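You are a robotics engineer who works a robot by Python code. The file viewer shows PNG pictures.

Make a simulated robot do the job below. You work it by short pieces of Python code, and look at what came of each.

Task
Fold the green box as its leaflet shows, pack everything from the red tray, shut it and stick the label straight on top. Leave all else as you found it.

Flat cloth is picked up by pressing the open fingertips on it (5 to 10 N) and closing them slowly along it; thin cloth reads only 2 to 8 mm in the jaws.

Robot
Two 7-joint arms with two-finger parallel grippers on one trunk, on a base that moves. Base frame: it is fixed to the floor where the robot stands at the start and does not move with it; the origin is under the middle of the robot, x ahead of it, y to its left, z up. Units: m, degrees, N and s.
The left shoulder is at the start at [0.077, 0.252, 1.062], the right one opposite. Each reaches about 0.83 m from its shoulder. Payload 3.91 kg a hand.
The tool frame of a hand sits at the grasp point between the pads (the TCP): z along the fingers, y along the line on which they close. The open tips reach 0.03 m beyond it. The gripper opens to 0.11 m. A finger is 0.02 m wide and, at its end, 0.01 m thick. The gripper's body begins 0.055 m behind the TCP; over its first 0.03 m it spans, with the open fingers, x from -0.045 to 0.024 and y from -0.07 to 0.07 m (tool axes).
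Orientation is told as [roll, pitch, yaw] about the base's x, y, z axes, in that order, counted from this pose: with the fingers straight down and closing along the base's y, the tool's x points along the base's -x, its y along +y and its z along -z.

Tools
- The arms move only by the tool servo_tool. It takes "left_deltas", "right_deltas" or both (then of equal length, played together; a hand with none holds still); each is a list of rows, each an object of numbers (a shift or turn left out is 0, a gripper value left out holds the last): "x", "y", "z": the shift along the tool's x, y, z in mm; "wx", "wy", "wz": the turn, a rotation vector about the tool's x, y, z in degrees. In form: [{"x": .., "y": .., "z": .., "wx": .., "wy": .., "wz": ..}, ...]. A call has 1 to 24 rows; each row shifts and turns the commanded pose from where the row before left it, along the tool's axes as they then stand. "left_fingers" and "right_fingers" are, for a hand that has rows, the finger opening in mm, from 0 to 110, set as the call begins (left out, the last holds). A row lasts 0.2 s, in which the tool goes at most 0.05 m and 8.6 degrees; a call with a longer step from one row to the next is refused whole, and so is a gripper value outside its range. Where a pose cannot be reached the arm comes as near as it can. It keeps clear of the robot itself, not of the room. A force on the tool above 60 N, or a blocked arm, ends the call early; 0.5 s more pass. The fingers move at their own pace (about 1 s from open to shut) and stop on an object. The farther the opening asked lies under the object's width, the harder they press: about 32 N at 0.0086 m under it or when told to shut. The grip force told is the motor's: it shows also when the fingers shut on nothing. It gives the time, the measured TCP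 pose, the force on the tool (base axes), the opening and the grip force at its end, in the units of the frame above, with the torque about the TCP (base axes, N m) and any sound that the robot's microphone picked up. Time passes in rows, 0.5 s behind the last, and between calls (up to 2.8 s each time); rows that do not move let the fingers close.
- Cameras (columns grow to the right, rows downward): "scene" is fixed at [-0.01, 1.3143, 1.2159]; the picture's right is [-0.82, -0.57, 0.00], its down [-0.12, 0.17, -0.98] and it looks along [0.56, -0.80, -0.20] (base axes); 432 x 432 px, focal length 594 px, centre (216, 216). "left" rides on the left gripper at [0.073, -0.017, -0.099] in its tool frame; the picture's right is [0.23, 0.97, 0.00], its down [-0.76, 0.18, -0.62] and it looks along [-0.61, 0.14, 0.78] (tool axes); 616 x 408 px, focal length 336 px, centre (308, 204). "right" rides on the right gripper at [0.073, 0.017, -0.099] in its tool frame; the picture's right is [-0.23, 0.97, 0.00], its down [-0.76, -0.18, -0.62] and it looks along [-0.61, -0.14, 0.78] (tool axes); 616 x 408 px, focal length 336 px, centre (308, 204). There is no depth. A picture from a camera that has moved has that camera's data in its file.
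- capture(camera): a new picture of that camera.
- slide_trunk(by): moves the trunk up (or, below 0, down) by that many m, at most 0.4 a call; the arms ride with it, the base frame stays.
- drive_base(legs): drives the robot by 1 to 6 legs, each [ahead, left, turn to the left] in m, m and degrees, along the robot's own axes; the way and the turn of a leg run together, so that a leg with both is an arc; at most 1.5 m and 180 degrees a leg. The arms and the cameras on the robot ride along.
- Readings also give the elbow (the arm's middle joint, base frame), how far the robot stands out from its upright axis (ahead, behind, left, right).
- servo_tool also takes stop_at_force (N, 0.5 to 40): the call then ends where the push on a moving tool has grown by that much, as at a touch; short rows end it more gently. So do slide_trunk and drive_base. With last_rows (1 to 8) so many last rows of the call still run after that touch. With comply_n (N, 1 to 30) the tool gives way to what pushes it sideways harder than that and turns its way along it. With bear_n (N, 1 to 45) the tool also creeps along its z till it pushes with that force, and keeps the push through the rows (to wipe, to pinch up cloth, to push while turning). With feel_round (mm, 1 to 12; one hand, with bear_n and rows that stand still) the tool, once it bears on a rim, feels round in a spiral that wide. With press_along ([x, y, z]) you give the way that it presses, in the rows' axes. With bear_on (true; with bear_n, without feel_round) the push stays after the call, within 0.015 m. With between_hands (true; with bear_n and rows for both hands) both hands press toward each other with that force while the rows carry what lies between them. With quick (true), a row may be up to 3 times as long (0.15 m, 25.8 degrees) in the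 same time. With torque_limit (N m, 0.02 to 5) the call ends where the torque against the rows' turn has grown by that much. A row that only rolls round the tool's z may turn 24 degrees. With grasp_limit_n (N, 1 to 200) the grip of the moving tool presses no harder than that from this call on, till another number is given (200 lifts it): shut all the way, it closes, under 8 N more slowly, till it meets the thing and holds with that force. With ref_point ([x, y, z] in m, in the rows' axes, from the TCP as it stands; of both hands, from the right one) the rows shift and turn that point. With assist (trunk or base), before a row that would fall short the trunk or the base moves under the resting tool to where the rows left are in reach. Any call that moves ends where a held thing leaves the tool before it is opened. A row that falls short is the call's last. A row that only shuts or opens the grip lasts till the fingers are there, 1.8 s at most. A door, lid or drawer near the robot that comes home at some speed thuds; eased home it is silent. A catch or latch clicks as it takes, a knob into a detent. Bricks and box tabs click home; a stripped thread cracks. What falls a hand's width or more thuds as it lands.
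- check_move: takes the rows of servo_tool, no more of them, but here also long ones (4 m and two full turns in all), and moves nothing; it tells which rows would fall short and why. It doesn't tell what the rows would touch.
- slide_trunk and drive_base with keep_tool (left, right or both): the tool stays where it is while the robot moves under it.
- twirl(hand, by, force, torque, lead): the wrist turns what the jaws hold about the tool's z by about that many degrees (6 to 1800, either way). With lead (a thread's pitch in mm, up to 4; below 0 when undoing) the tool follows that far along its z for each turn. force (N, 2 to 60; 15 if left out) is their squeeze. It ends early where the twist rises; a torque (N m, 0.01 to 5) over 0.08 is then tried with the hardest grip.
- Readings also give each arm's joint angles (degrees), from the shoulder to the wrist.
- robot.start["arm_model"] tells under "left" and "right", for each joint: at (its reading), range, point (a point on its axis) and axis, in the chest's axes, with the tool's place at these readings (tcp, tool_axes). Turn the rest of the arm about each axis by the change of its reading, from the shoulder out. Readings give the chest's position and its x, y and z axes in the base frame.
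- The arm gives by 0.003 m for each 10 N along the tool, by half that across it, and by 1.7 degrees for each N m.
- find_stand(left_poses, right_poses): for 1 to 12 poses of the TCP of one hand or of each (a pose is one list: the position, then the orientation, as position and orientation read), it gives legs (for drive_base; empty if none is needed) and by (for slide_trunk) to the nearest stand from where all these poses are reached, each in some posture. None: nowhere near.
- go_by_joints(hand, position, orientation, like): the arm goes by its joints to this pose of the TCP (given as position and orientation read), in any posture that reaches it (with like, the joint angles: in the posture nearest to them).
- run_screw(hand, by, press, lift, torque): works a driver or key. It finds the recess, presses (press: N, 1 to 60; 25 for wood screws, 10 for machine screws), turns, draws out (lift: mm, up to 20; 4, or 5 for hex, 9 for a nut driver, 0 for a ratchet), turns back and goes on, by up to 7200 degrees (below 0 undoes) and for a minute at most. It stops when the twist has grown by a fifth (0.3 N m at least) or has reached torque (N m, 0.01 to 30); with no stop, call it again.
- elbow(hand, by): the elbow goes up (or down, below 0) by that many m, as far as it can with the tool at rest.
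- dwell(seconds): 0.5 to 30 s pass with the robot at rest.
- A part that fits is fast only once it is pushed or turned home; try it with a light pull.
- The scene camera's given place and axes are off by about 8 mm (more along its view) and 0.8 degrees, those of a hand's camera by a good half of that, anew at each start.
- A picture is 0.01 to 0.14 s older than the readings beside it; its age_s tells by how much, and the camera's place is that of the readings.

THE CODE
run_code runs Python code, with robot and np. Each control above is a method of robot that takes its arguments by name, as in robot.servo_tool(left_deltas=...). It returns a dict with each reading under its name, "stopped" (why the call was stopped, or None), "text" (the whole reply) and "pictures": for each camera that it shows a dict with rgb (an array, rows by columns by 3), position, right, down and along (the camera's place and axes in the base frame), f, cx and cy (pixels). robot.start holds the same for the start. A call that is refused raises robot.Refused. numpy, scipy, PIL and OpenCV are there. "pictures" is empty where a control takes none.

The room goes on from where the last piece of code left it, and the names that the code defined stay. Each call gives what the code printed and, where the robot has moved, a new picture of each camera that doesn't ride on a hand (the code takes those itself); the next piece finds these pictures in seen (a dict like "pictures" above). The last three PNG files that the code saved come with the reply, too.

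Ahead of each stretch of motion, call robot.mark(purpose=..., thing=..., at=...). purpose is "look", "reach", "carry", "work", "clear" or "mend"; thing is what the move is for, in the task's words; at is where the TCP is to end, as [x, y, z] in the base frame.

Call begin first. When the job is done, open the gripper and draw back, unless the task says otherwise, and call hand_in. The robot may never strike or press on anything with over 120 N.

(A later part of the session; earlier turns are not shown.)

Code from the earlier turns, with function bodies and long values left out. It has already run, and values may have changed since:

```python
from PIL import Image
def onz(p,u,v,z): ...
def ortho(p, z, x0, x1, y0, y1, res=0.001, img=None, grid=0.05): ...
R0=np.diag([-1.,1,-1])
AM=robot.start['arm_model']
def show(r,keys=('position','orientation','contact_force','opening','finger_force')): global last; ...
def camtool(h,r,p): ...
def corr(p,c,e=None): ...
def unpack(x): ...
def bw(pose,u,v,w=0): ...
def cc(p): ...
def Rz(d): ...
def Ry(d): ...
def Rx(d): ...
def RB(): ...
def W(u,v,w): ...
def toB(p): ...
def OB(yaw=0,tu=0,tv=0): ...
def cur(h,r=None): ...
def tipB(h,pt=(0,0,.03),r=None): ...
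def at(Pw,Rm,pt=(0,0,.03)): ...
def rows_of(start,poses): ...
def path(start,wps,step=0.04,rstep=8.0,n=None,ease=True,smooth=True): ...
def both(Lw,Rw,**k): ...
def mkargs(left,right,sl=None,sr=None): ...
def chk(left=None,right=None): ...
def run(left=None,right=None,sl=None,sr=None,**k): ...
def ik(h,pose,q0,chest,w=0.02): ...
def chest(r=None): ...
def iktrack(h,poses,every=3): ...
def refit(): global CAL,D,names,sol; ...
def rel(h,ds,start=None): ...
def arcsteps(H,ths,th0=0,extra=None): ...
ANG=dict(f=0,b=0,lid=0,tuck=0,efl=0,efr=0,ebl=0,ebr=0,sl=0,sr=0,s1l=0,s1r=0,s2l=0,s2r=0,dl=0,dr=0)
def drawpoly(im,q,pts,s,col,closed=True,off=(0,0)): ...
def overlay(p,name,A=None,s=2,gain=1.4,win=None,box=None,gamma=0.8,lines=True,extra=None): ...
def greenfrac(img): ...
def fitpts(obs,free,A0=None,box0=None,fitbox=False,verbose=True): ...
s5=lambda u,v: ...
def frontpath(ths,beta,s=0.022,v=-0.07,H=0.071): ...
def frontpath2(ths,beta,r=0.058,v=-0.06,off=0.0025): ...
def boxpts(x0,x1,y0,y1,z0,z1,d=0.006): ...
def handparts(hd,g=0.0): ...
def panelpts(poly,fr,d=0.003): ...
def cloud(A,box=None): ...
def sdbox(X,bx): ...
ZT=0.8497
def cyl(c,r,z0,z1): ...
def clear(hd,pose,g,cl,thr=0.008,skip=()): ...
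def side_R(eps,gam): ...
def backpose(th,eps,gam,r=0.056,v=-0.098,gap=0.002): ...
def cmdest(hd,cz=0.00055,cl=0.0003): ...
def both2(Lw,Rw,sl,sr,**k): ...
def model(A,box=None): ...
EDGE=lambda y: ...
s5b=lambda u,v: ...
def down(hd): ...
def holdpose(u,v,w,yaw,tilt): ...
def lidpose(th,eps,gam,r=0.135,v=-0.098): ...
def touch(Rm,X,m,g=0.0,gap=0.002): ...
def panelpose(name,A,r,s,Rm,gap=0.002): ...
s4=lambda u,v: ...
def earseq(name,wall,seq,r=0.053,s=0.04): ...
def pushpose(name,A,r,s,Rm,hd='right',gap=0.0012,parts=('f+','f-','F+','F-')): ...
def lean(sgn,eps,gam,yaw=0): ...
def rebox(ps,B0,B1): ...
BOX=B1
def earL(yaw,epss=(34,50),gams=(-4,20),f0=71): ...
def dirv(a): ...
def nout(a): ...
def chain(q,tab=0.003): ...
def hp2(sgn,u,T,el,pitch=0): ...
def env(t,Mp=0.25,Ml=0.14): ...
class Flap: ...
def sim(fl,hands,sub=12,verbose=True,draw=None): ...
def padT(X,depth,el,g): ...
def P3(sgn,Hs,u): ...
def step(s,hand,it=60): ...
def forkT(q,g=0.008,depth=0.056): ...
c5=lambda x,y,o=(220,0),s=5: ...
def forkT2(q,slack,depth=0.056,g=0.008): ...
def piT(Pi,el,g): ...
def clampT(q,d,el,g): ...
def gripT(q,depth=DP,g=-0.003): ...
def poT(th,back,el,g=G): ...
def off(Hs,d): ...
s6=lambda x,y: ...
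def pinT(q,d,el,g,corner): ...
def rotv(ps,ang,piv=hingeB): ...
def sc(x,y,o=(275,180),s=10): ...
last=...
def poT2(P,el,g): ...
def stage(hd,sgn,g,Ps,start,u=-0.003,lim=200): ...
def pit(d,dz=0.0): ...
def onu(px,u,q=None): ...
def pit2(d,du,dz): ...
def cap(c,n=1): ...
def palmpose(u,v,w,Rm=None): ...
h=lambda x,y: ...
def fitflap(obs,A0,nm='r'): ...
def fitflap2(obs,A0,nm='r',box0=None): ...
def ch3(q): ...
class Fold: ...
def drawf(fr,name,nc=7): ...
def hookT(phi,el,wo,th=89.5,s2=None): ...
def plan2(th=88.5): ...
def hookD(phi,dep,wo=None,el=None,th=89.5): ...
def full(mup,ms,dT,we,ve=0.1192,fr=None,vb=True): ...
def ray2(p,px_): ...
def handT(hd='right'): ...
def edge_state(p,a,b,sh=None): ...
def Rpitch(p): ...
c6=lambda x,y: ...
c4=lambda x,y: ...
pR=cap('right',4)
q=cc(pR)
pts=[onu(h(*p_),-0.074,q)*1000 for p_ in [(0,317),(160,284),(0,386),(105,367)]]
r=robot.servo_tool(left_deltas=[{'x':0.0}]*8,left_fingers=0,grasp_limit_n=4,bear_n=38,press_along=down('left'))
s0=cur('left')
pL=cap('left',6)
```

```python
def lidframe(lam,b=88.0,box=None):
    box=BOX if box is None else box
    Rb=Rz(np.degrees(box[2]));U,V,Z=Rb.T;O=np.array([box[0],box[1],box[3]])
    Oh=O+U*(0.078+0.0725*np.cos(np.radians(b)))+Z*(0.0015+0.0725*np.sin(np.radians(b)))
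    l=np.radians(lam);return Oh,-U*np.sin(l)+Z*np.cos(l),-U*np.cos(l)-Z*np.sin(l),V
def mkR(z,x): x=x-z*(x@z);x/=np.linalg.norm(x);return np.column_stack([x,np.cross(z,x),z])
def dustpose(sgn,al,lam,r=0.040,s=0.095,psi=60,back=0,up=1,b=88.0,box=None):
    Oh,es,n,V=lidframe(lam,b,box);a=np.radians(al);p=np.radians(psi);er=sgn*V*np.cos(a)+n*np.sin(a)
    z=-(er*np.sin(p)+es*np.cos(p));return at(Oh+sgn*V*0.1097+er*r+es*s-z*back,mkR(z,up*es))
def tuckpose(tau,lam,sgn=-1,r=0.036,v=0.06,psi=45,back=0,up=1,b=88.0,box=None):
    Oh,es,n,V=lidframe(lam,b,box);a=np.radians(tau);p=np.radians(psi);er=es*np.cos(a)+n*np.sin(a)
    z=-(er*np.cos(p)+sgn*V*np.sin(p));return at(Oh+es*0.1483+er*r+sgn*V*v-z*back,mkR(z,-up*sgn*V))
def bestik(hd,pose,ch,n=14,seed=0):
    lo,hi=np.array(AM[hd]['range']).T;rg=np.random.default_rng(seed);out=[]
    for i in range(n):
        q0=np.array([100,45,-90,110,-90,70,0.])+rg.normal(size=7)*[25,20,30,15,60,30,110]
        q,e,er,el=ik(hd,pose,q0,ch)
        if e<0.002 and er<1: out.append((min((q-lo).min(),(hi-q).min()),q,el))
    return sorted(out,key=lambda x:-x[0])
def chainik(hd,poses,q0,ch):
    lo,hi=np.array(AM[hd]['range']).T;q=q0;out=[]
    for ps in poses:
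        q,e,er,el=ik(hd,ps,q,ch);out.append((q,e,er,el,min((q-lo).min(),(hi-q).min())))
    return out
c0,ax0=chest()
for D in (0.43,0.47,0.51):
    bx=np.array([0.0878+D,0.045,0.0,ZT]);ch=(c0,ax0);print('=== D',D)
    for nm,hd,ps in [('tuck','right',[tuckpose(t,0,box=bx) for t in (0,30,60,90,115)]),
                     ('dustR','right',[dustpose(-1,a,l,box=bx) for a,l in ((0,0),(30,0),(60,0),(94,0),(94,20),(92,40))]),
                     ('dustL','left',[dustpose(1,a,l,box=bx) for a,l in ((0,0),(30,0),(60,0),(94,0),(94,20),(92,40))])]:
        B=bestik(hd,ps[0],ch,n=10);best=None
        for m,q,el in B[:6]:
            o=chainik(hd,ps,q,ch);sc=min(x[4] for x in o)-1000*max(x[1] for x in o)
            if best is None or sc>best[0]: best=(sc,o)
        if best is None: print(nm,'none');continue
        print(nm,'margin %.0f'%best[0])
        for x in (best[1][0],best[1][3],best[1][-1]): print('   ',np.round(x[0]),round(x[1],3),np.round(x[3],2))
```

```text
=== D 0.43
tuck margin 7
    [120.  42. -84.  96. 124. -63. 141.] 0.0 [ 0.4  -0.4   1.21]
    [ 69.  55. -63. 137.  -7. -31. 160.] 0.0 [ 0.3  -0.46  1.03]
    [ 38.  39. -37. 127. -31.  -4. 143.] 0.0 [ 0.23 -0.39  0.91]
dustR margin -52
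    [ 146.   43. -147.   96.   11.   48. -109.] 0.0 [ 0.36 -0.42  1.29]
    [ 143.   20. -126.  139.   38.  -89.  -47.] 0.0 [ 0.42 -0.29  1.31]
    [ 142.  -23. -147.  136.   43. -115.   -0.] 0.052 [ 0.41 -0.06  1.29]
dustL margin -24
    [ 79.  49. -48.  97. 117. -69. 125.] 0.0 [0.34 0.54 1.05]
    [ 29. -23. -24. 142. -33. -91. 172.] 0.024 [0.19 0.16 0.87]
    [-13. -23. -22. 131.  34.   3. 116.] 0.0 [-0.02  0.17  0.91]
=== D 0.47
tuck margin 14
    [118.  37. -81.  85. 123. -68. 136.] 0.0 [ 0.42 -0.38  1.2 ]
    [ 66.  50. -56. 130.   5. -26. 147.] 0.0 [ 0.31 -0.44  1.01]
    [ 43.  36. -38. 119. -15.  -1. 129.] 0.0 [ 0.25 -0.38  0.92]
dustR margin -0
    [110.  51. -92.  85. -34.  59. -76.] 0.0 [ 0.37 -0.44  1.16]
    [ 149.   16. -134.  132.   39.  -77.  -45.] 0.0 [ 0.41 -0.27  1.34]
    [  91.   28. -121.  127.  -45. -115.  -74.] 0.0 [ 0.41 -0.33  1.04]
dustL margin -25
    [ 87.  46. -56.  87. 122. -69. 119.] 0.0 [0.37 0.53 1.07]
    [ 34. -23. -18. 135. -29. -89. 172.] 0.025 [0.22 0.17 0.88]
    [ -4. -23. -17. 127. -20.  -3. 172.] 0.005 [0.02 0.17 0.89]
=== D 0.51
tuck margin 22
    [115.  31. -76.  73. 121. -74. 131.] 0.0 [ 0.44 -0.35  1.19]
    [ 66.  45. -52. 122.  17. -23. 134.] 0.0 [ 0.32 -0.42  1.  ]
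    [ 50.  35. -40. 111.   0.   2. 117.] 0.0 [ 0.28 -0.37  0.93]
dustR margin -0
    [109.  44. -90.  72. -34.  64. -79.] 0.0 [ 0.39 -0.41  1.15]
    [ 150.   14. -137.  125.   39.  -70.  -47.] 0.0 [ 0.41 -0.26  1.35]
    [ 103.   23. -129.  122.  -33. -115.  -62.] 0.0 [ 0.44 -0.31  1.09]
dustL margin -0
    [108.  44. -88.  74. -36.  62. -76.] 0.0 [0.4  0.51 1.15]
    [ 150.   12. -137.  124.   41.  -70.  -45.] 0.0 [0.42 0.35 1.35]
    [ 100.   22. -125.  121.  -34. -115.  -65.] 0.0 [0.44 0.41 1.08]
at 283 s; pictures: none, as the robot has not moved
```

```python
def dust2(sgn,al,lam,r=0.044,s=0.098,psi=14,back=0,b=88.0,box=None):
    Oh,es,n,V=lidframe(lam,b,box);a=np.radians(al);p=np.radians(psi);er=sgn*V*np.cos(a)+n*np.sin(a)
    z=-(er*np.sin(p)+es*np.cos(p));return at(Oh+sgn*V*0.1097+er*r+es*s-z*back,mkR(z,er))
def tuck2(tau,lam,sgn=-1,r=0.042,v=0.080,psi=90,back=0,cam=-1,b=88.0,box=None):
    Oh,es,n,V=lidframe(lam,b,box);a=np.radians(tau);p=np.radians(psi);er=es*np.cos(a)+n*np.sin(a)
    z=-(er*np.cos(p)+sgn*V*np.sin(p));return at(Oh+es*0.1483+er*r+sgn*V*v-z*back,mkR(z,cam*er))
def study(nm,hd,ps,ch,q0=None,show_=(0,None,-1)):
    if q0 is None: cands=[x[1] for x in bestik(hd,ps[0],ch,n=10)[:6]]
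    else: cands=[np.array(q0,float)]
    best=None
    for q in cands:
        o=chainik(hd,ps,q,ch);sc=min(x[4] for x in o)-1000*max(x[1] for x in o)
        if best is None or sc>best[0]: best=(sc,o)
    if best is None: print(nm,'none');return
    print(nm,'margin %.0f'%best[0]);o=best[1]
    for i in show_: x=o[len(o)//2 if i is None else i];print('   ',np.round(x[0]),round(x[1],3),np.round(x[3],2))
    return o
for D in (0.49,0.53,0.57):
    bx=np.array([0.0878+D,0.045,0.0,ZT]);ch=(c0,ax0);print('=== D',D)
    AL=((0,0),(30,0),(60,0),(94,0),(94,15),(94,30),(92,45))
    o=study('dustR','right',[dust2(-1,a,l,box=bx) for a,l in AL],ch,q0=[110,45,-95,100,-80,80,-20])
    study('dustL','left',[dust2(1,a,l,box=bx) for a,l in AL],ch,q0=[110,45,-95,100,-80,80,-20])
    TL=((0,45),(25,45),(50,45),(75,48),(98,55),(98,70))
    for cam in (-1,1): study('tuck cam %d'%cam,'right',[tuck2(t,l,cam=cam,box=bx) for t,l in TL],ch)
```

```text
=== D 0.49
dustR margin -75
    [ 131.   33. -107.   81.  -64.   76.  133.] 0.0 [ 0.42 -0.36  1.25]
    [ 149.   20. -147.   82.  -16.   45.  172.] 0.075 [ 0.41 -0.3   1.34]
    [ 147.    6. -144.  138.   31.  -79.  153.] 0.0 [ 0.43 -0.22  1.34]
dustL margin -71
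    [ 131.   32. -107.   81.  -64.   75.  135.] 0.0 [0.43 0.45 1.25]
    [ 150.   19. -147.   84.  -14.   42.  172.] 0.071 [0.41 0.4  1.34]
    [ 148.    3. -143.  137.   34.  -79.  155.] 0.0 [0.43 0.3  1.34]
tuck cam -1 margin 31
    [ 105.   60. -100.  112.    7.   39.   22.] 0.0 [ 0.32 -0.47  1.14]
    [ 82.  59. -81. 110.  -7.  40. -51.] 0.0 [ 0.3  -0.47  1.07]
    [ 66.  54. -70. 103. -16.  45. -97.] 0.0 [ 0.29 -0.45  1.02]
tuck cam 1 margin -0
    [ 134.   51. -138.  112. -141.  -47.   -4.] 0.0 [ 0.35 -0.45  1.23]
    [ 112.   56. -119.  110. -157.  -43.  -77.] 0.0 [ 0.34 -0.46  1.15]
    [  96.   54. -110.  103. -164.  -44. -123.] 0.0 [ 0.34 -0.45  1.1 ]
=== D 0.53
dustR margin -76
    [ 128.   27. -105.   67.  -64.   79.  126.] 0.0 [ 0.44 -0.33  1.24]
    [ 146.   16. -147.   70.  -17.   51.  172.] 0.076 [ 0.42 -0.28  1.32]
    [ 149.    5. -147.  131.   30.  -71.  152.] 0.0 [ 0.42 -0.21  1.34]
dustL margin -74
    [ 128.   26. -105.   68.  -64.   79.  128.] 0.0 [0.44 0.42 1.24]
    [ 146.   16. -147.   72.  -16.   49.  172.] 0.074 [0.43 0.38 1.32]
    [ 144.    9. -141.  130.   32.  -75.  145.] 0.0 [0.44 0.34 1.32]
tuck cam -1 margin 40
    [104.  56. -98. 103.   6.  43.  25.] 0.0 [ 0.34 -0.46  1.13]
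    [ 83.  54. -79. 101.  -9.  45. -48.] 0.0 [ 0.33 -0.45  1.06]
    [ 68.  49. -68.  94. -19.  49. -94.] 0.0 [ 0.31 -0.43  1.01]
tuck cam 1 margin 1
    [ 138.   42. -146.  103. -132.  -56.   -7.] 0.0 [ 0.38 -0.41  1.25]
    [ 119.   49. -129.  101. -148.  -50.  -81.] 0.0 [ 0.37 -0.43  1.17]
    [ 103.   48. -118.   94. -156.  -50. -126.] 0.0 [ 0.37 -0.43  1.11]
=== D 0.57
dustR margin -267
    [ 124.   20. -101.   49.  -66.   84.  118.] 0.0 [ 0.46 -0.28  1.22]
    [ 121.   -7. -147.    2.  -28.   92.  172.] 0.099 [ 0.46 -0.14  1.19]
    [ 106.  -10. -147.    2.  -24.   42.  172.] 0.267 [ 0.46 -0.13  1.1 ]
dustL margin -268
    [ 124.   19. -101.   50.  -66.   84.  120.] 0.0 [0.46 0.38 1.22]
    [ 121.   -8. -147.    2.  -27.   91.  172.] 0.1 [0.47 0.24 1.19]
    [ 105.  -10. -147.    2.  -24.   41.  172.] 0.268 [0.46 0.23 1.1 ]
tuck cam -1 margin 49
    [104.  51. -96.  93.   5.  48.  28.] 0.0 [ 0.37 -0.44  1.13]
    [ 84.  49. -77.  91. -11.  49. -45.] 0.0 [ 0.35 -0.43  1.06]
    [ 71.  44. -67.  84. -21.  54. -91.] 0.0 [ 0.33 -0.41  1.  ]
tuck cam 1 margin 2
    [ 135.   37. -145.   93. -132.  -61.   -3.] 0.0 [ 0.4  -0.39  1.25]
    [ 118.   44. -128.   91. -147.  -55.  -78.] 0.0 [ 0.39 -0.41  1.17]
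    [ 103.   43. -118.   84. -156.  -55. -122.] 0.0 [ 0.39 -0.41  1.11]
at 283 s; pictures: none, as the robot has not moved
```

```python
def dust2(sgn,al,lam,r=0.044,s=0.098,psi=25,back=0,cam=-1,b=88.0,box=None):
    Oh,es,n,V=lidframe(lam,b,box);a=np.radians(al);p=np.radians(psi);er=sgn*V*np.cos(a)+n*np.sin(a)
    z=-(er*np.sin(p)+es*np.cos(p));return at(Oh+sgn*V*0.1097+er*r+es*s-z*back,mkR(z,cam*er))
for D in (0.47,0.51,0.55):
    bx=np.array([0.0878+D,0.05,0.0,ZT]);ch=(c0,ax0);print('=== D',D)
    AL=((0,0),(30,0),(60,0),(94,0),(94,15),(94,30),(92,43))
    study('dustR cam in','right',[dust2(-1,a,l,box=bx) for a,l in AL],ch,q0=[110,45,-95,100,-70,70,-20],show_=(0,3,5,6))
    study('dustR cam in any','right',[dust2(-1,a,l,box=bx) for a,l in AL],ch,show_=(0,3,5,6))
    study('dustR cam out','right',[dust2(-1,a,l,cam=1,psi=12,box=bx) for a,l in AL[1:]],ch,q0=[110,45,-95,100,-70,70,-160],show_=(0,2,5))
```

```text
=== D 0.47
dustR cam in margin -0
    [118.  41. -88.  87. -69.  77. -45.] 0.0 [ 0.4  -0.4   1.19]
    [ 124.   32.  -94.  114. -105.   87.   87.] 0.0 [ 0.43 -0.35  1.23]
    [ 117.   30. -106.  138. -150.   99.  114.] 0.0 [ 0.44 -0.34  1.18]
    [ 125.   18. -130.  140. -164.  105.  135.] 0.0 [ 0.46 -0.28  1.22]
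dustR cam in any margin 4
    [ 132.   39. -110.   87.  -55.   66.  -51.] 0.0 [ 0.4  -0.39  1.25]
    [ 149.   24. -123.  114.  -92.   62.   91.] 0.0 [ 0.4  -0.31  1.34]
    [ 140.   20. -128.  138. -142.   85.  135.] 0.0 [ 0.43 -0.29  1.3 ]
    [ 132.   12. -136.  140. -159.  102.  145.] 0.0 [ 0.46 -0.25  1.26]
dustR cam out margin -18
    [ 114.   38.  -80.  103.  -90.   88. -172.] 0.018 [ 0.41 -0.38  1.18]
    [ 117.   30.  -83.  104.  -97.   95. -103.] 0.0 [ 0.44 -0.34  1.19]
    [ 107.   32. -103.  140. -158.  102.  -72.] 0.0 [ 0.43 -0.35  1.13]
=== D 0.51
dustR cam in margin -0
    [117.  35. -88.  75. -68.  79. -51.] 0.0 [ 0.42 -0.37  1.19]
    [ 125.   30.  -95.  106. -105.   84.   81.] 0.0 [ 0.43 -0.34  1.23]
    [ 117.   32. -106.  132. -150.   93.  109.] 0.0 [ 0.43 -0.35  1.18]
    [ 127.   20. -131.  134. -164.   96.  133.] 0.0 [ 0.45 -0.29  1.23]
dustR cam in any margin 6
    [ 131.   33. -112.   75.  -51.   68.  -58.] 0.0 [ 0.42 -0.36  1.25]
    [ 156.   16. -135.  106.  -82.   49.   83.] 0.0 [ 0.39 -0.27  1.37]
    [ 146.   16. -135.  132. -141.   74.  137.] 0.0 [ 0.42 -0.27  1.33]
    [ 138.   10. -141.  134. -158.   92.  147.] 0.0 [ 0.45 -0.24  1.29]
dustR cam out margin -31
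    [ 118.   35.  -86.   97.  -90.   84. -172.] 0.031 [ 0.42 -0.37  1.2 ]
    [ 120.   27.  -88.   94.  -95.   91. -109.] 0.0 [ 0.44 -0.32  1.21]
    [ 110.   33. -104.  133. -156.   94.  -74.] 0.0 [ 0.43 -0.36  1.15]
=== D 0.55
dustR cam in margin -0
    [117.  28. -88.  60. -68.  82. -59.] 0.0 [ 0.44 -0.33  1.19]
    [ 125.   27.  -97.   96. -104.   80.   75.] 0.0 [ 0.44 -0.32  1.23]
    [ 118.   32. -106.  124. -149.   86.  106.] 0.0 [ 0.43 -0.35  1.18]
    [ 128.   21. -131.  128. -164.   89.  131.] 0.0 [ 0.45 -0.3   1.23]
dustR cam in any margin 5
    [ 127.   27. -109.   60.  -51.   74.  -64.] 0.0 [ 0.44 -0.33  1.24]
    [ 153.   13. -136.   96.  -77.   49.   75.] 0.0 [ 0.4  -0.26  1.36]
    [ 145.   17. -135.  124. -141.   68.  132.] 0.0 [ 0.42 -0.28  1.32]
    [ 137.   13. -140.  128. -159.   85.  143.] 0.0 [ 0.45 -0.25  1.28]
dustR cam out margin -44
    [ 121.   33.  -91.   91.  -90.   80. -172.] 0.044 [ 0.43 -0.35  1.21]
    [ 123.   23.  -93.   83.  -92.   86. -116.] 0.0 [ 0.45 -0.3   1.22]
    [ 113.   33. -106.  126. -154.   86.  -75.] 0.0 [ 0.43 -0.36  1.16]
at 283 s; pictures: none, as the robot has not moved
```

```python
robot.mark(purpose='carry',thing='green box: set it fully on the table',at=[0.69,-0.075,0.89])
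r=run(rel('left',[[0,0,10],[0,0,10]]),rel('right',[[0,1.5,10],[0,0,10]]),left_fingers=0,right_fingers=0,grasp_limit_n=12)
for hd in ('left','right'):
    s0=cur(hd);print(hd,'palm',toB(s0[0]+s0[1]@[0.024,0,-0.055]))
```

```text
t 284.1 stopped None
  left [0.5127, 0.1527, 0.8925] [0.2, -30.7, 4.0] [0.9, -2.1, 0.0] 0.0093 12.0 q [126.6, 20.9, -126.5, 127.8, -130.3, 71.9, -56.6] elb [0.4577, 0.4015, 1.2258]
  right [0.5359, -0.0805, 0.8905] [0.2, -31.1, 3.8] [1.1, 2.8, 2.2] 0.0091 11.9 q [111.8, 37.4, -111.6, 127.2, -137.6, 74.5, -82.5] elb [0.4184, -0.3812, 1.1504]
   ["left joints allow a turn about the tool's z of: [130.0, -280.0]", "right joints allow a turn about the tool's z of: [300.0, -120.0]", 'stops so far: 1, the hardest at 104 N']
   left err mm [  0.4   1.5 -14.7] deg [ 0.8 -1.9 -0.1] tipB [0.0284 0.1197 0.017 ] F_B [ 0.7 -2.2  0. ]
   right err mm [ -0.3   1.1 -16.9] deg [ 0.4 -2.  -0. ] tipB [ 0.0347 -0.1146  0.0151] F_B [1.3 2.7 2.2]
left palm [-0.0356  0.1196  0.0778]
right palm [-0.0298 -0.1145  0.0755]
at 284 s; pictures: scene
```

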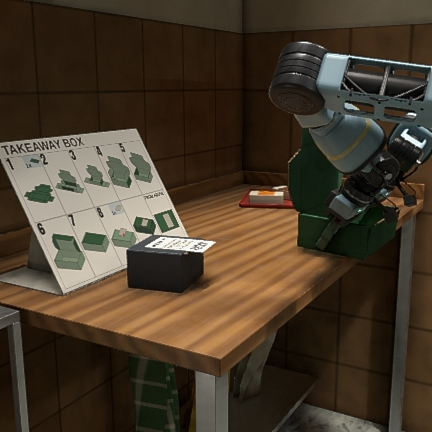

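```python
Bn=BOX.copy();Bt=np.array([0.664,0.040,0.0,ZT])
def lev(hd,dz,dv=0):
    ps=cur(hd);piv=ps[0]+ps[1]@[0.024,0,-0.055];q=rotv(ps,1.9,piv);w=toB(piv)[2]
    return (q[0]+RB()@[0,dv,0.0755-w+dz],q[1])
def carry(hd,dv):
    out=[]
    for f_,dz in [(0.02,0.007),(0.12,0.009),(0.32,0.009),(0.55,0.009),(0.78,0.009),(0.94,0.008),(1,0.004),(1,-0.001)]:
        out+=rebox([lev(hd,dz,dv)],Bn,Bn+(Bt-Bn)*f_)
    return out
Lr,Rr=carry('left',0.0005),carry('right',-0.001)
print(robot.check_move(**mkargs(Lr,Rr))['text'])
robot.mark(purpose='carry',thing='green box: set it fully on the table',at=[float(x) for x in Rr[-1][0]])
BOX[:]=Bt
r=run(Lr,Rr)
pS=cap('scene',4);ANG.update(sr=90,s1r=90,s2r=90,s1l=90,s2l=90,f=87,b=87)
overlay(pS,'b.png',s=5,win=(220,110,400,270))
```

```text
every row is in reach
t 286.1 stopped None
  left [0.6741, 0.159, 0.8889] [-0.3, -27.8, 0.1] [0.2, -2.0, 5.6] 0.0093 12.3 q [124.1, 19.4, -126.2, 93.5, -113.4, 51.2, -92.1] elb [0.4614, 0.3923, 1.2176]
  right [0.6818, -0.0757, 0.89] [-0.2, -28.1, 0.2] [2.4, -0.4, 8.2] 0.0092 12.3 q [111.3, 27.5, -107.7, 92.9, -121.5, 62.6, -102.8] elb [0.4454, -0.3284, 1.1545]
   ["left joints allow a turn about the tool's z of: [90.0, -310.0]", "right joints allow a turn about the tool's z of: [310.0, -90.0]", 'stops so far: 1, the hardest at 104 N']
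   left err mm [-1.8 -1.1  1.3] deg [-0.4  1.   0.1] tipB [0.0241 0.1189 0.0127] F_B [ 0.2 -2.   5.6]
   right err mm [-0.2 -0.1  2.1] deg [-0.3  1.1  0.4] tipB [ 0.0319 -0.1158  0.0138] F_B [ 2.4 -0.4  8.2]
at 286 s; pictures: scene, b.png
```

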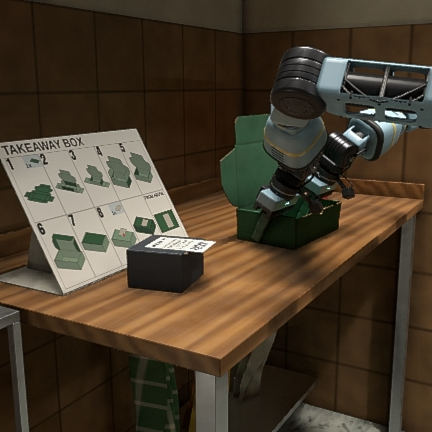

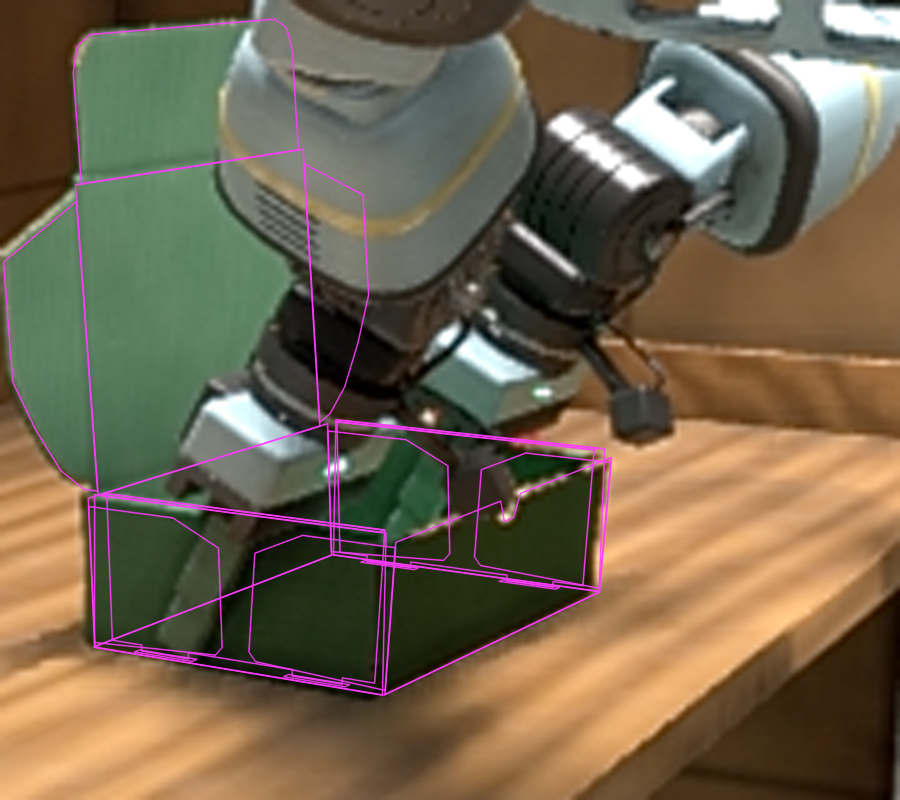

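```python
def RPY(pitch=0,yaw=0,roll=0): return Rz(yaw)@Ry(-pitch)@Rx(roll)@R0
pl,Rl=cur('left');pr,Rr_=cur('right')
Lw=[(pl+[-0.015,0,0.085],RPY(22)),(np.array([0.63,0.22,1.04]),RPY(8,35)),(np.array([0.60,0.32,1.11]),Rx(-8)@RPY(0,80))]
Rw=[(pr+[-0.015,0,0.085],RPY(24)),(np.array([0.67,-0.17,1.03]),RPY(18,3)),(np.array([0.73,-0.32,1.05]),RPY(12,10))]
s0L=(pl+[0,0,0.003],Rl);s0R=(pr+[0,0,0.003],Rr_)
a=path(s0L,Lw,step=0.04);b=path(s0R,Rw,step=0.04,n=len(a))
cl=cloud(ANG)
print(len(a),len(b),[clear('left',ps,0.03,cl,thr=0.006) for ps in a],[clear('right',ps,0.095,cl,thr=0.006) for ps in b])
Lr=[(pl+[0,0,0.001],Rl),s0L]+a;Rr=[(pr+[0,0,0.001],Rr_),s0R]+b
print(robot.check_move(**mkargs(Lr,Rr,cmdest('left'),cmdest('right')))['text']);iktrack('left',a,4);iktrack('right',b,4)
```

```text
14 14 [[], [], [], [], [], [], [], [], [], [], [], [], [], []] [[], [], [], [], [], [], [], [], [], [], [], [], [], []]
every row is in reach
0 [ 127.   21. -125.   95. -109.   53.  -95.] 0.0 0.0 [0.46 0.4  1.23]
4 [ 136.   24. -118.   96.  -85.   68.  -94.] 0.0 0.0 [0.44 0.42 1.28]
8 [ 142.   33. -118.   95.  -71.   77.  -79.] 0.0 0.0 [0.41 0.46 1.3 ]
12 [ 147.   46. -118.   95.  -62.   81.  -61.] 0.0 0.0 [0.36 0.52 1.3 ]
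13 [ 148.   47. -119.   95.  -61.   82.  -59.] 0.0 0.0 [0.35 0.53 1.3 ]
0 [ 113.   28. -107.   95. -119.   65. -104.] 0.0 0.0 [ 0.45 -0.33  1.17]
4 [ 122.   33. -101.   97. -103.   73. -114.] 0.0 0.0 [ 0.43 -0.36  1.21]
8 [ 125.   45.  -99.   93.  -93.   77. -136.] 0.0 0.0 [ 0.39 -0.41  1.22]
12 [ 124.   45.  -98.   70.  -86.   81. -165.] 0.0 0.0 [ 0.39 -0.41  1.22]
13 [ 123.   44.  -97.   66.  -85.   81. -169.] 0.0 0.0 [ 0.39 -0.41  1.22]
at 286 s; pictures: scene
```

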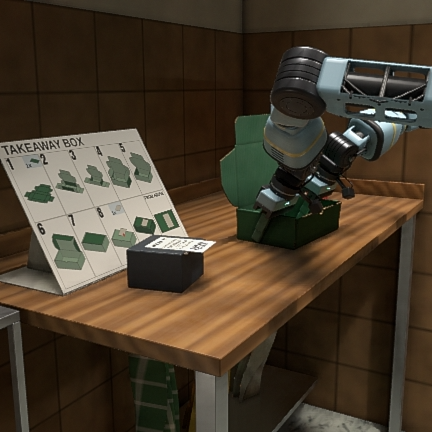

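```python
Rw=[(pr+[-0.015,0,0.085],RPY(24)),(np.array([0.67,-0.17,1.03]),RPY(19,0)),(np.array([0.725,-0.32,1.045]),RPY(15,0))]
b=path(s0R,Rw,step=0.04,n=len(a));Rr=[(pr+[0,0,0.001],Rr_),s0R]+b
robot.mark(purpose='reach',thing='things on the red tray',at=[0.725,-0.32,1.045])
r=run(Lr,Rr,sl=cmdest('left'),sr=cmdest('right'),left_fingers=30,right_fingers=100,grasp_limit_n=200)
pR=cap('right',6);pL=cap('left',6);pS=cap('scene',6)
overlay(pR,'a.png',s=2,lines=False,gain=1.1,gamma=1);overlay(pL,'b.png',s=2,lines=False,gain=1.0,gamma=1);overlay(pS,'c.png',s=5,win=(200,100,380,270),gain=1.3)
T1R,T1L,T1S=pR,pL,pS
```

```text
t 290.4 stopped None
  left [0.5969, 0.3212, 1.1099] [-2.6, 7.7, 79.6] [-0.1, 0.2, -0.5] 0.0302 0.1 q [150.0, 48.4, -117.2, 96.9, -62.0, 82.2, -57.8] elb [0.3483, 0.5343, 1.2938]
  right [0.7209, -0.3208, 1.0473] [-0.1, -16.3, -0.2] [-0.5, -0.3, 0.2] 0.0999 0.1 q [125.2, 48.4, -96.8, 75.0, -90.5, 79.0, -153.4] elb [0.3788, -0.43, 1.2086]
   ["left joints allow a turn about the tool's z of: [120.0, -240.0]", "right joints allow a turn about the tool's z of: [320.0, -10.0]", 'stops so far: 1, the hardest at 104 N']
   left err mm [-3.1  1.2 -0.1] deg [-0.  -1.2 -0.1] tipB [-0.0665  0.277   0.2305] F_B [-0.1  0.2 -0.5]
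   right err mm [-4.1 -0.8  2.3] deg [-0.1 -1.3 -0.2] tipB [ 0.0653 -0.3609  0.1688] F_B [-0.5 -0.3  0.2]
at 290 s; pictures: scene, a.png, b.png, c.png
```

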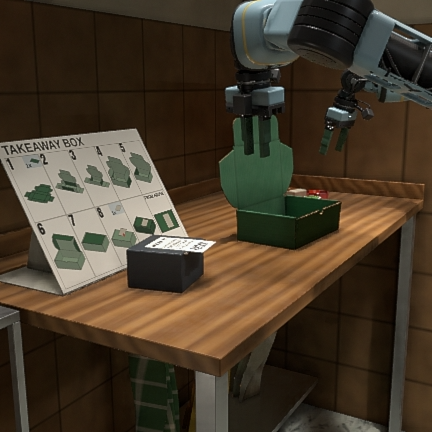

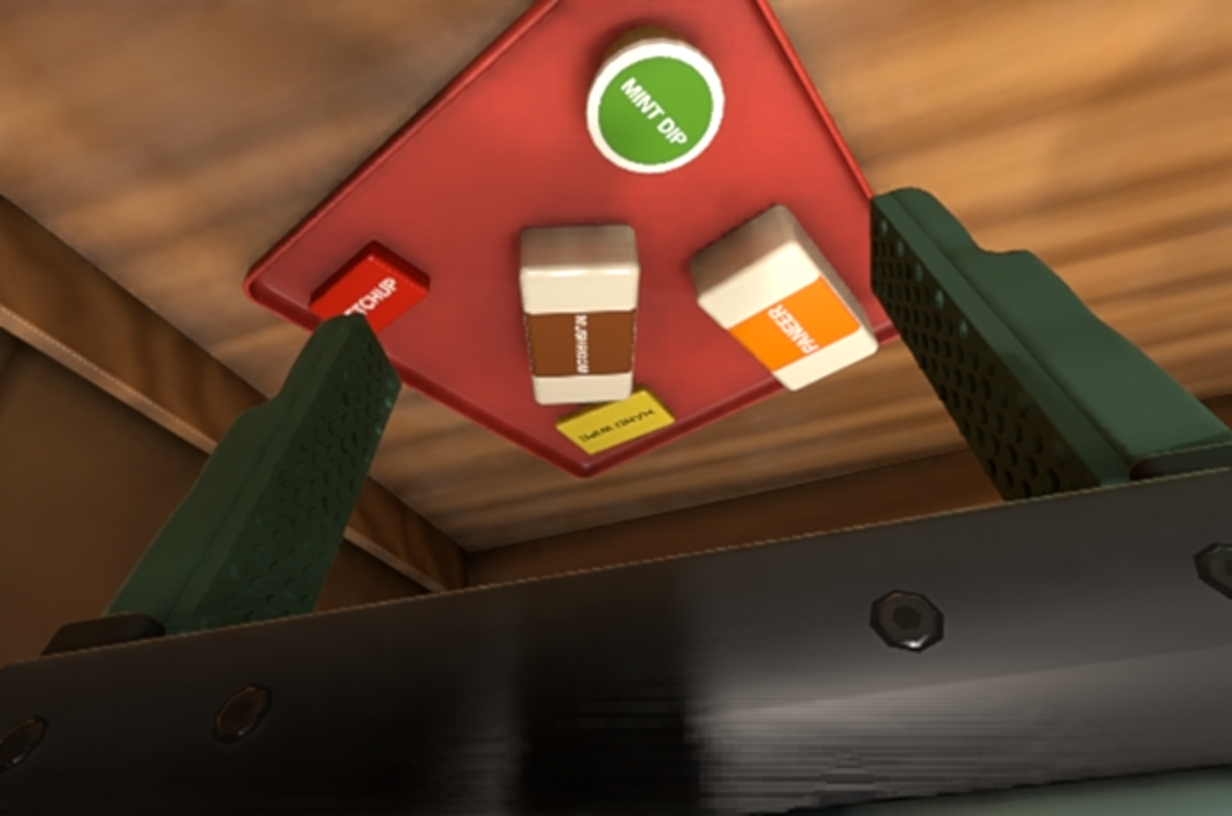

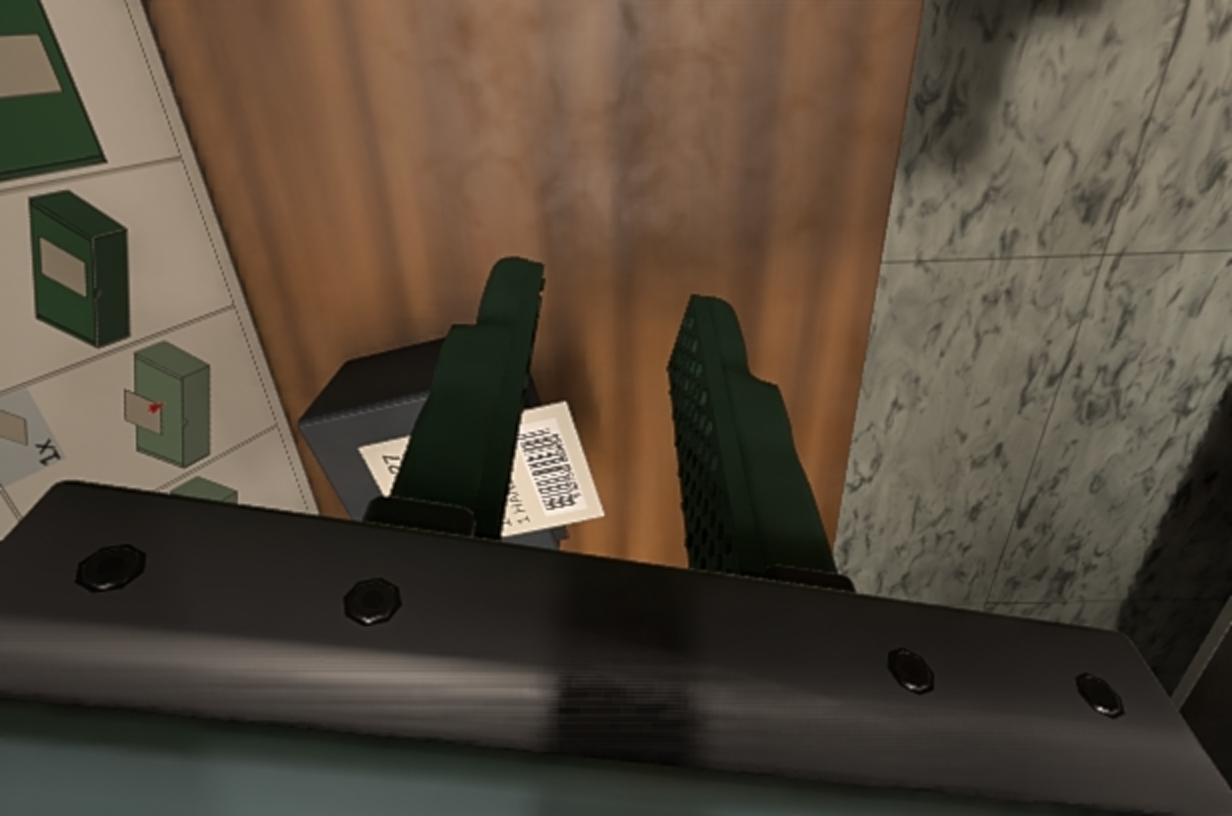

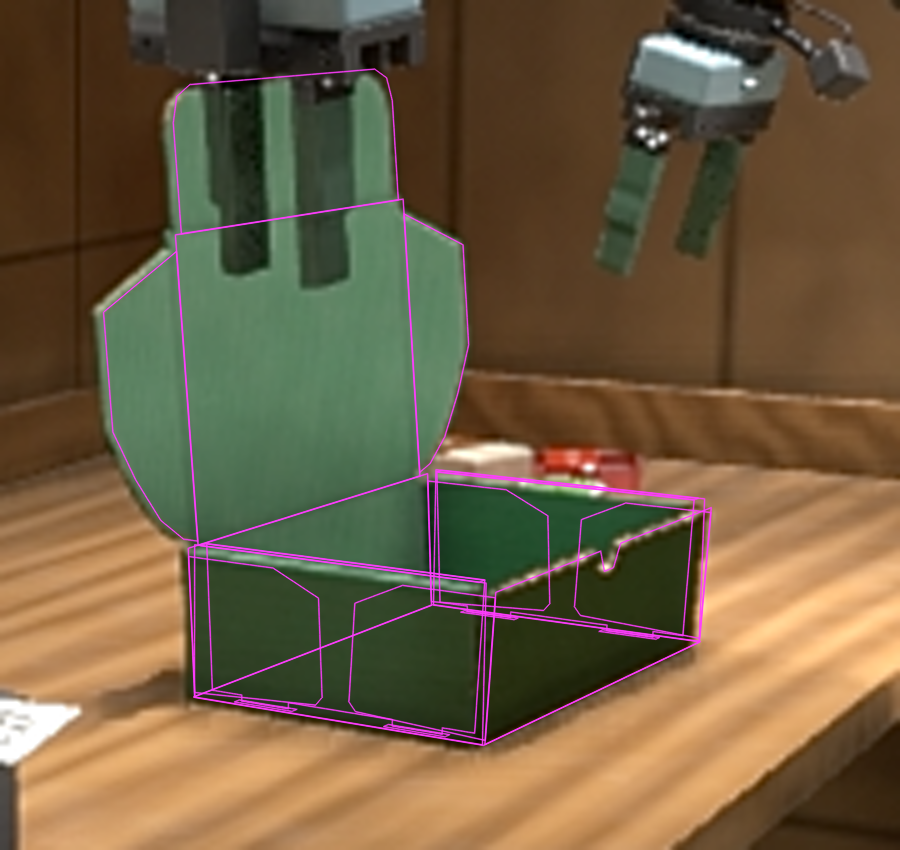

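```python
q=cc(T1R);zt=ZT+0.003
def on(px_,z,q=q): return onz(q,*h(*px_),z)
for nm,bot,top in [('brown',[(521,229),(636,226)],[(521,268),(638,265),(633,403),(535,406)]),('orange',[(690,261),(782,204)],[(694,298),(795,238),(880,346),(793,392)])]:
    B=[on(p_,zt) for p_ in bot];print(nm,'bottom',np.round(B,4))
    zs=np.arange(0.87,0.92,0.001);e=[sum(np.linalg.norm((on(top[i],z)-B[i])[:2]) for i in (0,1)) for z in zs];z=zs[np.argmin(e)]
    Tp=np.array([on(p_,z) for p_ in top]);print('  z',z,'err',min(e)/2,np.round(Tp,4));d=(Tp[2]+Tp[3]-Tp[0]-Tp[1])/2
    print('  centre',Tp.mean(0),'len',np.linalg.norm(d),'wid',np.linalg.norm(Tp[0]-Tp[1]),np.linalg.norm(Tp[2]-Tp[3]),'yaw',np.degrees(np.arctan2(d[1],d[0])))
for z in (0.879,0.885,0.89): print('dip',z,on((655,105),z),np.linalg.norm(on((587,108),z)-on((724,102),z)))
for z in (0.856,0.862): 
    Wp=np.array([on(p_,z) for p_ in [(556,424),(644,390),(676,420),(588,455)]]);print('wipe',np.round(Wp,4),Wp.mean(0),np.linalg.norm(Wp[0]-Wp[1]),np.linalg.norm(Wp[1]-Wp[2]))
    K_=np.array([on(p_,z) for p_ in [(310,303),(373,252),(430,284)]]);print('ketchup',np.round(K_,4),(K_[0]+K_[2])/2,np.linalg.norm(K_[0]-K_[1]),np.linalg.norm(K_[1]-K_[2]))
print('tray',[np.round(on(p_,ZT+0.016),3) for p_ in [(243,287),(584,478),(530,0),(770,0),(872,195),(890,338)]])
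im=ortho(q,zt+0.004,0.70,1.12,-0.58,-0.15,res=0.0004);Image.fromarray(im).save('a.png')
overlay(T1R,'b.png',s=6,win=(140,100,350,245),lines=False,gain=1.3,gamma=0.9)
```

```text
brown bottom [[ 0.836  -0.3801  0.8527]
 [ 0.8498 -0.3259  0.8527]]
  z 0.88 err 0.00089619886977225 [[ 0.836  -0.3799  0.88  ]
 [ 0.8497 -0.3275  0.88  ]
 [ 0.9566 -0.3516  0.88  ]
 [ 0.9409 -0.4078  0.88  ]]
  centre [ 0.8958 -0.3667  0.88  ] len 0.10908073307718391 wid 0.05412404963370434 0.05831397664216547 yaw -13.812450709627738
orange bottom [[ 0.88   -0.3032  0.8527]
 [ 0.8565 -0.2551  0.8527]]
  z 0.878 err 0.001326046479031445 [[ 0.8811 -0.3048  0.878 ]
 [ 0.8561 -0.2546  0.878 ]
 [ 0.9504 -0.2075  0.878 ]
 [ 0.9795 -0.2564  0.878 ]]
  centre [ 0.9168 -0.2558  0.878 ] len 0.10750638246712066 wid 0.05610505214013995 0.05685974062021664 yaw 26.3734244423868
dip 0.879 [ 0.7747 -0.3061  0.879 ] 0.05129610574389641
dip 0.885 [ 0.7711 -0.3062  0.885 ] 0.04998829670146774
dip 0.89 [ 0.7681 -0.3062  0.89  ] 0.048898455832777195
wipe [[ 0.9968 -0.4112  0.856 ]
 [ 0.978  -0.3465  0.856 ]
 [ 1.019  -0.3317  0.856 ]
 [ 1.043  -0.4008  0.856 ]] [ 1.0092 -0.3726  0.856 ] 0.06736303600747089 0.04355131408839928
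ketchup [[ 0.8486 -0.4995  0.856 ]
 [ 0.8268 -0.452   0.856 ]
 [ 0.8539 -0.4353  0.856 ]] [ 0.8512 -0.4674  0.856 ] 0.05229232611209476 0.031854899513885315
wipe [[ 0.9884 -0.4088  0.862 ]
 [ 0.97   -0.3456  0.862 ]
 [ 1.01   -0.3312  0.862 ]
 [ 1.0335 -0.3986  0.862 ]] [ 1.0005 -0.3711  0.862 ] 0.06579850097955536 0.042539816382216704
ketchup [[ 0.8436 -0.495   0.862 ]
 [ 0.8222 -0.4486  0.862 ]
 [ 0.8487 -0.4323  0.862 ]] [ 0.8462 -0.4636  0.862 ] 0.051077814701348964 0.031115055987612623
tray [array([ 0.822, -0.516,  0.866]), array([ 1.058, -0.408,  0.866]), array([ 0.734, -0.341,  0.866]), array([ 0.755, -0.26 ,  0.866]), array([ 0.852, -0.217,  0.866]), array([ 0.961, -0.197,  0.866])]
at 290 s; pictures: a.png, b.png
```

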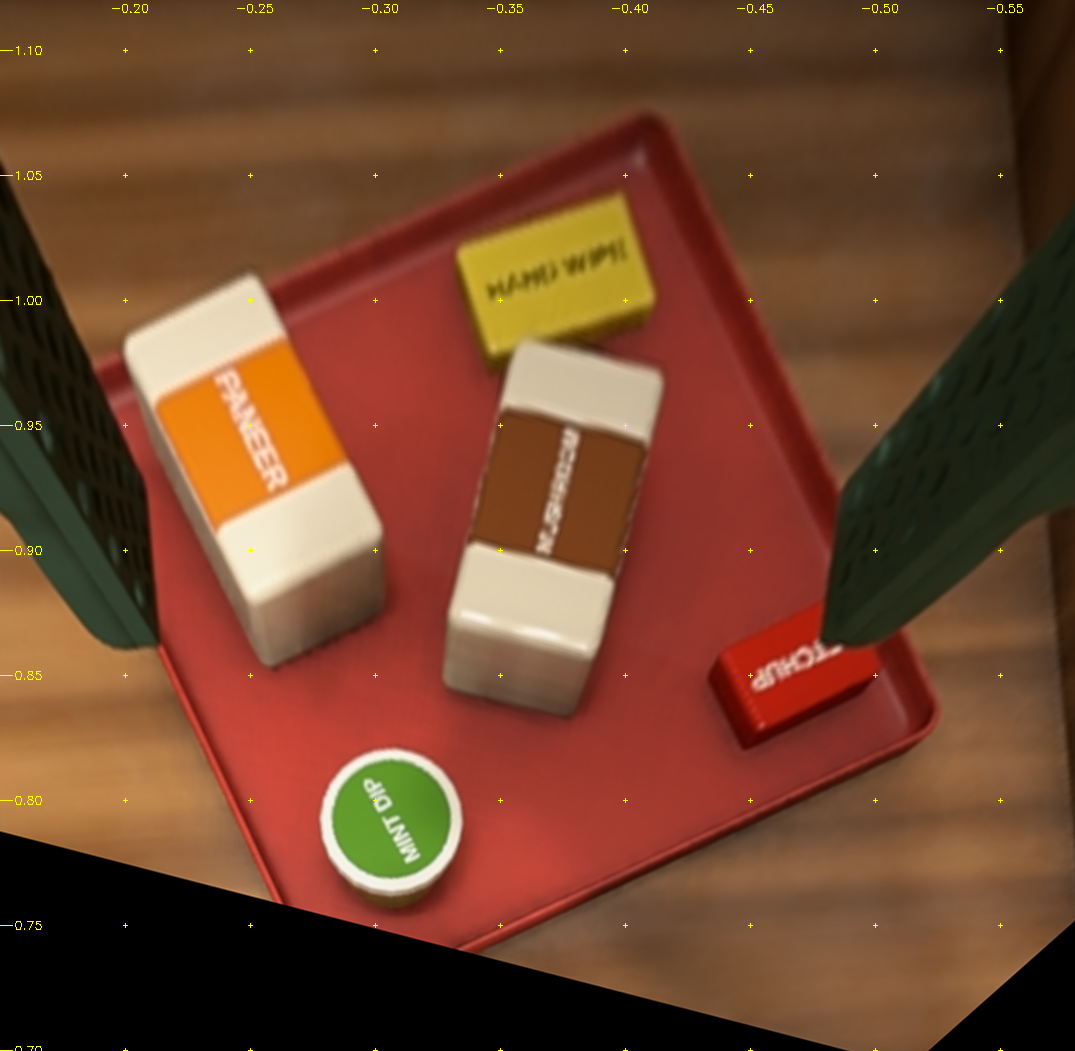

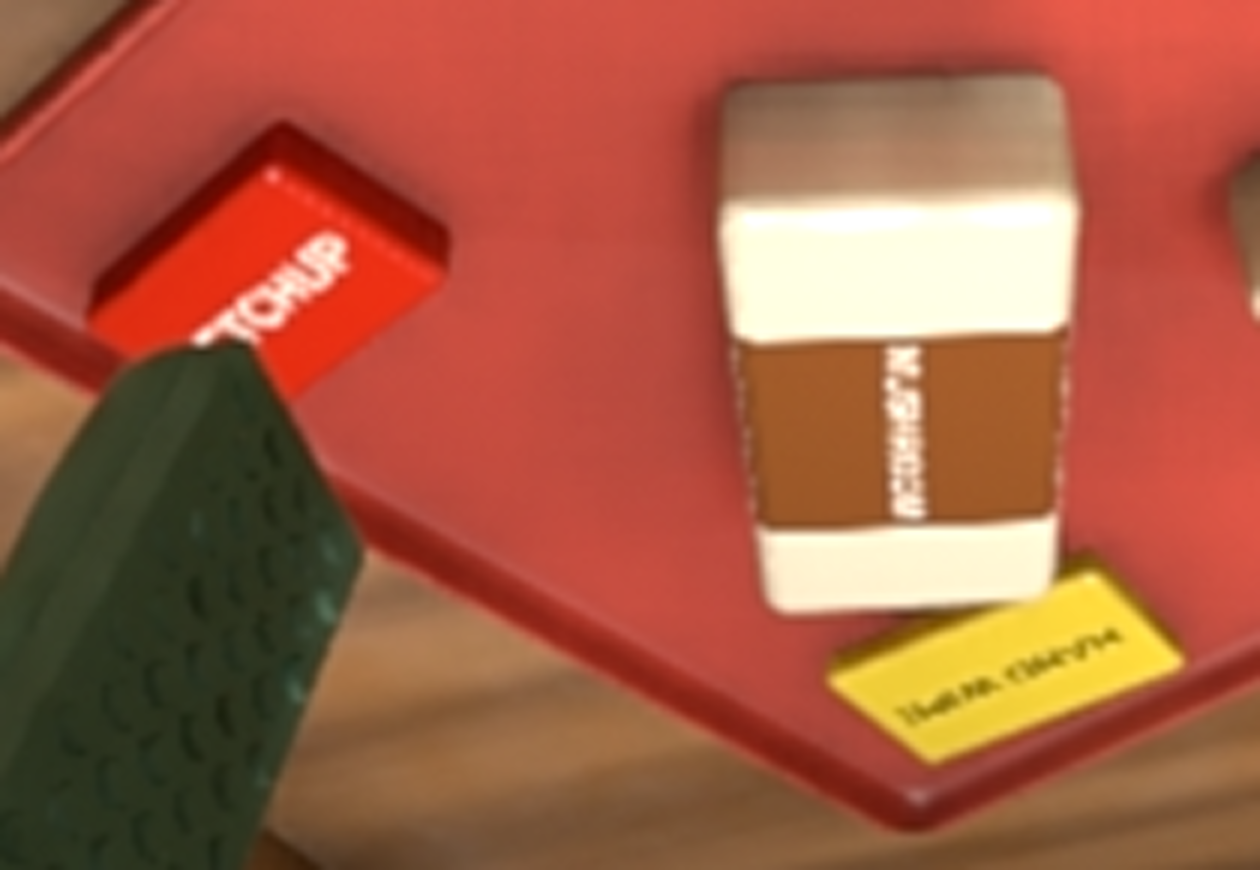

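```python
def chestat(bx_,by_,hd_,tr):
    "tr: 0 = start height, 1 = present"
    bow=np.radians(32.26+(23.2-32.26)*tr);p=np.array([0.0595+(0.0315-0.0595)*tr,0,1.072+0.106*tr]);Q=Rz(hd_)
    Ax=np.array([[np.cos(bow),0,-np.sin(bow)],[0,1,0],[np.sin(bow),0,np.cos(bow)]])
    return (Q@p+[bx_,by_,0],(Q@Ax.T).T.tolist())
def grasp(x,y,z,yaw,pitch): return at([x,y,z],RPY(pitch,yaw))
PK={'orange':(0.918,-0.254,0.862,26,25),'brown':(0.899,-0.367,0.862,-14,25),'dip':(0.778,-0.306,0.862,-20,15),'ket':(0.846,-0.464,0.855,-65+90-90,10),'ket2':(0.846,-0.464,0.855,25,20),'wipe':(1.005,-0.371,0.858,18,42)}
PL={'orange':(0.682,0.10,0.863,0,25),'brown':(0.682,0.028,0.863,0,25),'dip':(0.70,-0.03,0.863,-80,0),'wipe':(0.68,0.10,0.888,0,42)}
q0=np.array(last['right_joint angles'],float)
lo,hi=np.array(AM['right']['range']).T
for st in [(0.2,0.04,0,1),(0.2,0.04,0,0),(0.2,0.02,8,1),(0.2,0.02,8,0.5)]:
    ch=chestat(*st);print('== stand',st)
    for nm,g_ in list(PK.items())+[('put '+k,v) for k,v in PL.items()]:
        q,e,er,el=ik('right',grasp(*g_),q0,ch);print('  %-10s'%nm,np.round(q),round(e,3),round(er,1),np.round(el,2))
```

```text
== stand (0.2, 0.04, 0, 1)
  orange     [ 111.   36. -107.   64.  -90.   46. -172.] 0.019 4.6 [ 0.53 -0.39  1.15]
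  brown      [ 108.   41. -101.   60. -102.   55. -141.] 0.0 0.0 [ 0.52 -0.41  1.14]
  dip        [ 111.   52. -103.   92. -106.   68. -115.] 0.0 0.0 [ 0.48 -0.46  1.15]
  ket        [ 107.   37. -100.   36.  -91.   73. -114.] 0.0 0.0 [ 0.53 -0.39  1.13]
  ket2       [ 124.   56. -130.   78.  -90.   39. -172.] 0.048 13.4 [ 0.46 -0.47  1.19]
  wipe       [ 107.   38. -110.   51.  -90.   24. -172.] 0.045 9.6 [ 0.53 -0.39  1.13]
  put orange [ 104.    4.  -99.   96. -125.   84.  -83.] 0.0 0.0 [ 0.58 -0.2   1.11]
  put brown  [ 103.   16.  -98.  107. -128.   84.  -85.] 0.0 0.0 [ 0.57 -0.28  1.11]
  put dip    [ 110.   21. -101.   91.  -93.   78.  -30.] 0.0 0.0 [ 0.57 -0.3   1.15]
  put wipe   [ 101.    4.  -99.  105. -146.   94.  -76.] 0.0 0.0 [ 0.57 -0.2   1.09]
== stand (0.2, 0.04, 0, 0)
  orange     [ 127.   42.  -98.   73.  -90.   61. -172.] 0.011 2.7 [ 0.54 -0.41  1.08]
  brown      [ 126.   49.  -96.   74. -103.   68. -138.] 0.0 0.0 [ 0.52 -0.44  1.07]
  dip        [ 129.   57.  -96.  101. -100.   82. -115.] 0.0 0.0 [ 0.48 -0.48  1.08]
  ket        [ 128.   48.  -99.   55.  -94.   85. -107.] 0.0 0.0 [ 0.52 -0.44  1.08]
  ket2       [ 143.   63. -122.   87.  -90.   56. -172.] 0.047 13.1 [ 0.44 -0.5   1.11]
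  wipe       [ 126.   45. -106.   62.  -90.   35. -172.] 0.031 7.6 [ 0.53 -0.43  1.07]
  put orange [ 126.    4.  -93.  104. -112.   91.  -80.] 0.0 0.0 [ 0.61 -0.21  1.08]
  put brown  [ 125.   17.  -92.  115. -113.   91.  -82.] 0.0 0.0 [ 0.6  -0.28  1.07]
  put dip    [ 133.   23. -100.   99.  -81.   83.  -26.] 0.0 0.0 [ 0.59 -0.32  1.12]
  put wipe   [ 122.    3.  -91.  113. -131.  102.  -74.] 0.0 0.0 [ 0.61 -0.2   1.06]
== stand (0.2, 0.02, 8, 1)
  orange     [ 111.   48. -106.   71.  -90.   47. -172.] 0.006 1.5 [ 0.56 -0.41  1.15]
  brown      [ 109.   55. -103.   73. -107.   56. -131.] 0.0 0.0 [ 0.53 -0.45  1.15]
  dip        [ 111.   63. -104.  101. -109.   69. -109.] 0.0 0.0 [ 0.5  -0.48  1.16]
  ket        [ 109.   55. -104.   57.  -93.   72. -103.] 0.0 0.0 [ 0.53 -0.45  1.15]
  ket2       [ 132.   67. -138.   84.  -90.   39. -172.] 0.038 10.9 [ 0.47 -0.5   1.2 ]
  wipe       [ 107.   50. -109.   58.  -90.   24. -172.] 0.029 6.7 [ 0.55 -0.42  1.13]
  put orange [ 104.   10.  -99.  100. -125.   87.  -77.] 0.0 0.0 [ 0.61 -0.2   1.11]
  put brown  [ 103.   22.  -98.  112. -128.   87.  -79.] 0.0 0.0 [ 0.61 -0.28  1.11]
  put dip    [ 110.   29. -100.   98.  -95.   79.  -23.] 0.0 0.0 [ 0.6  -0.32  1.15]
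  put wipe   [ 101.    8.  -99.  108. -145.   98.  -71.] 0.0 0.0 [ 0.61 -0.2   1.09]
== stand (0.2, 0.02, 8, 0.5)
  orange     [ 119.   51. -102.   76.  -90.   55. -172.] 0.002 0.5 [ 0.56 -0.43  1.12]
  brown      [ 118.   59. -100.   80. -107.   63. -132.] 0.0 0.0 [ 0.53 -0.46  1.11]
  dip        [ 120.   67. -100.  106. -105.   77. -110.] 0.0 0.0 [ 0.5  -0.49  1.12]
  ket        [ 119.   60. -102.   65.  -95.   79. -101.] 0.0 0.0 [ 0.53 -0.46  1.12]
  ket2       [ 147.   71. -140.   89.  -90.   47. -172.] 0.038 11.0 [ 0.46 -0.51  1.16]
  wipe       [ 117.   54. -109.   64.  -90.   30. -172.] 0.023 5.7 [ 0.55 -0.44  1.1 ]
  put orange [ 114.   10.  -96.  105. -119.   91.  -76.] 0.0 0.0 [ 0.63 -0.2   1.09]
  put brown  [ 113.   23.  -95.  117. -121.   91.  -77.] 0.0 0.0 [ 0.63 -0.28  1.09]
  put dip    [ 121.   31. -100.  103.  -89.   81.  -20.] 0.0 0.0 [ 0.62 -0.32  1.13]
  put wipe   [ 111.    8.  -95.  113. -138.  103.  -70.] 0.0 0.0 [ 0.63 -0.19  1.07]
at 290 s; pictures: none, as the robot has not moved
```

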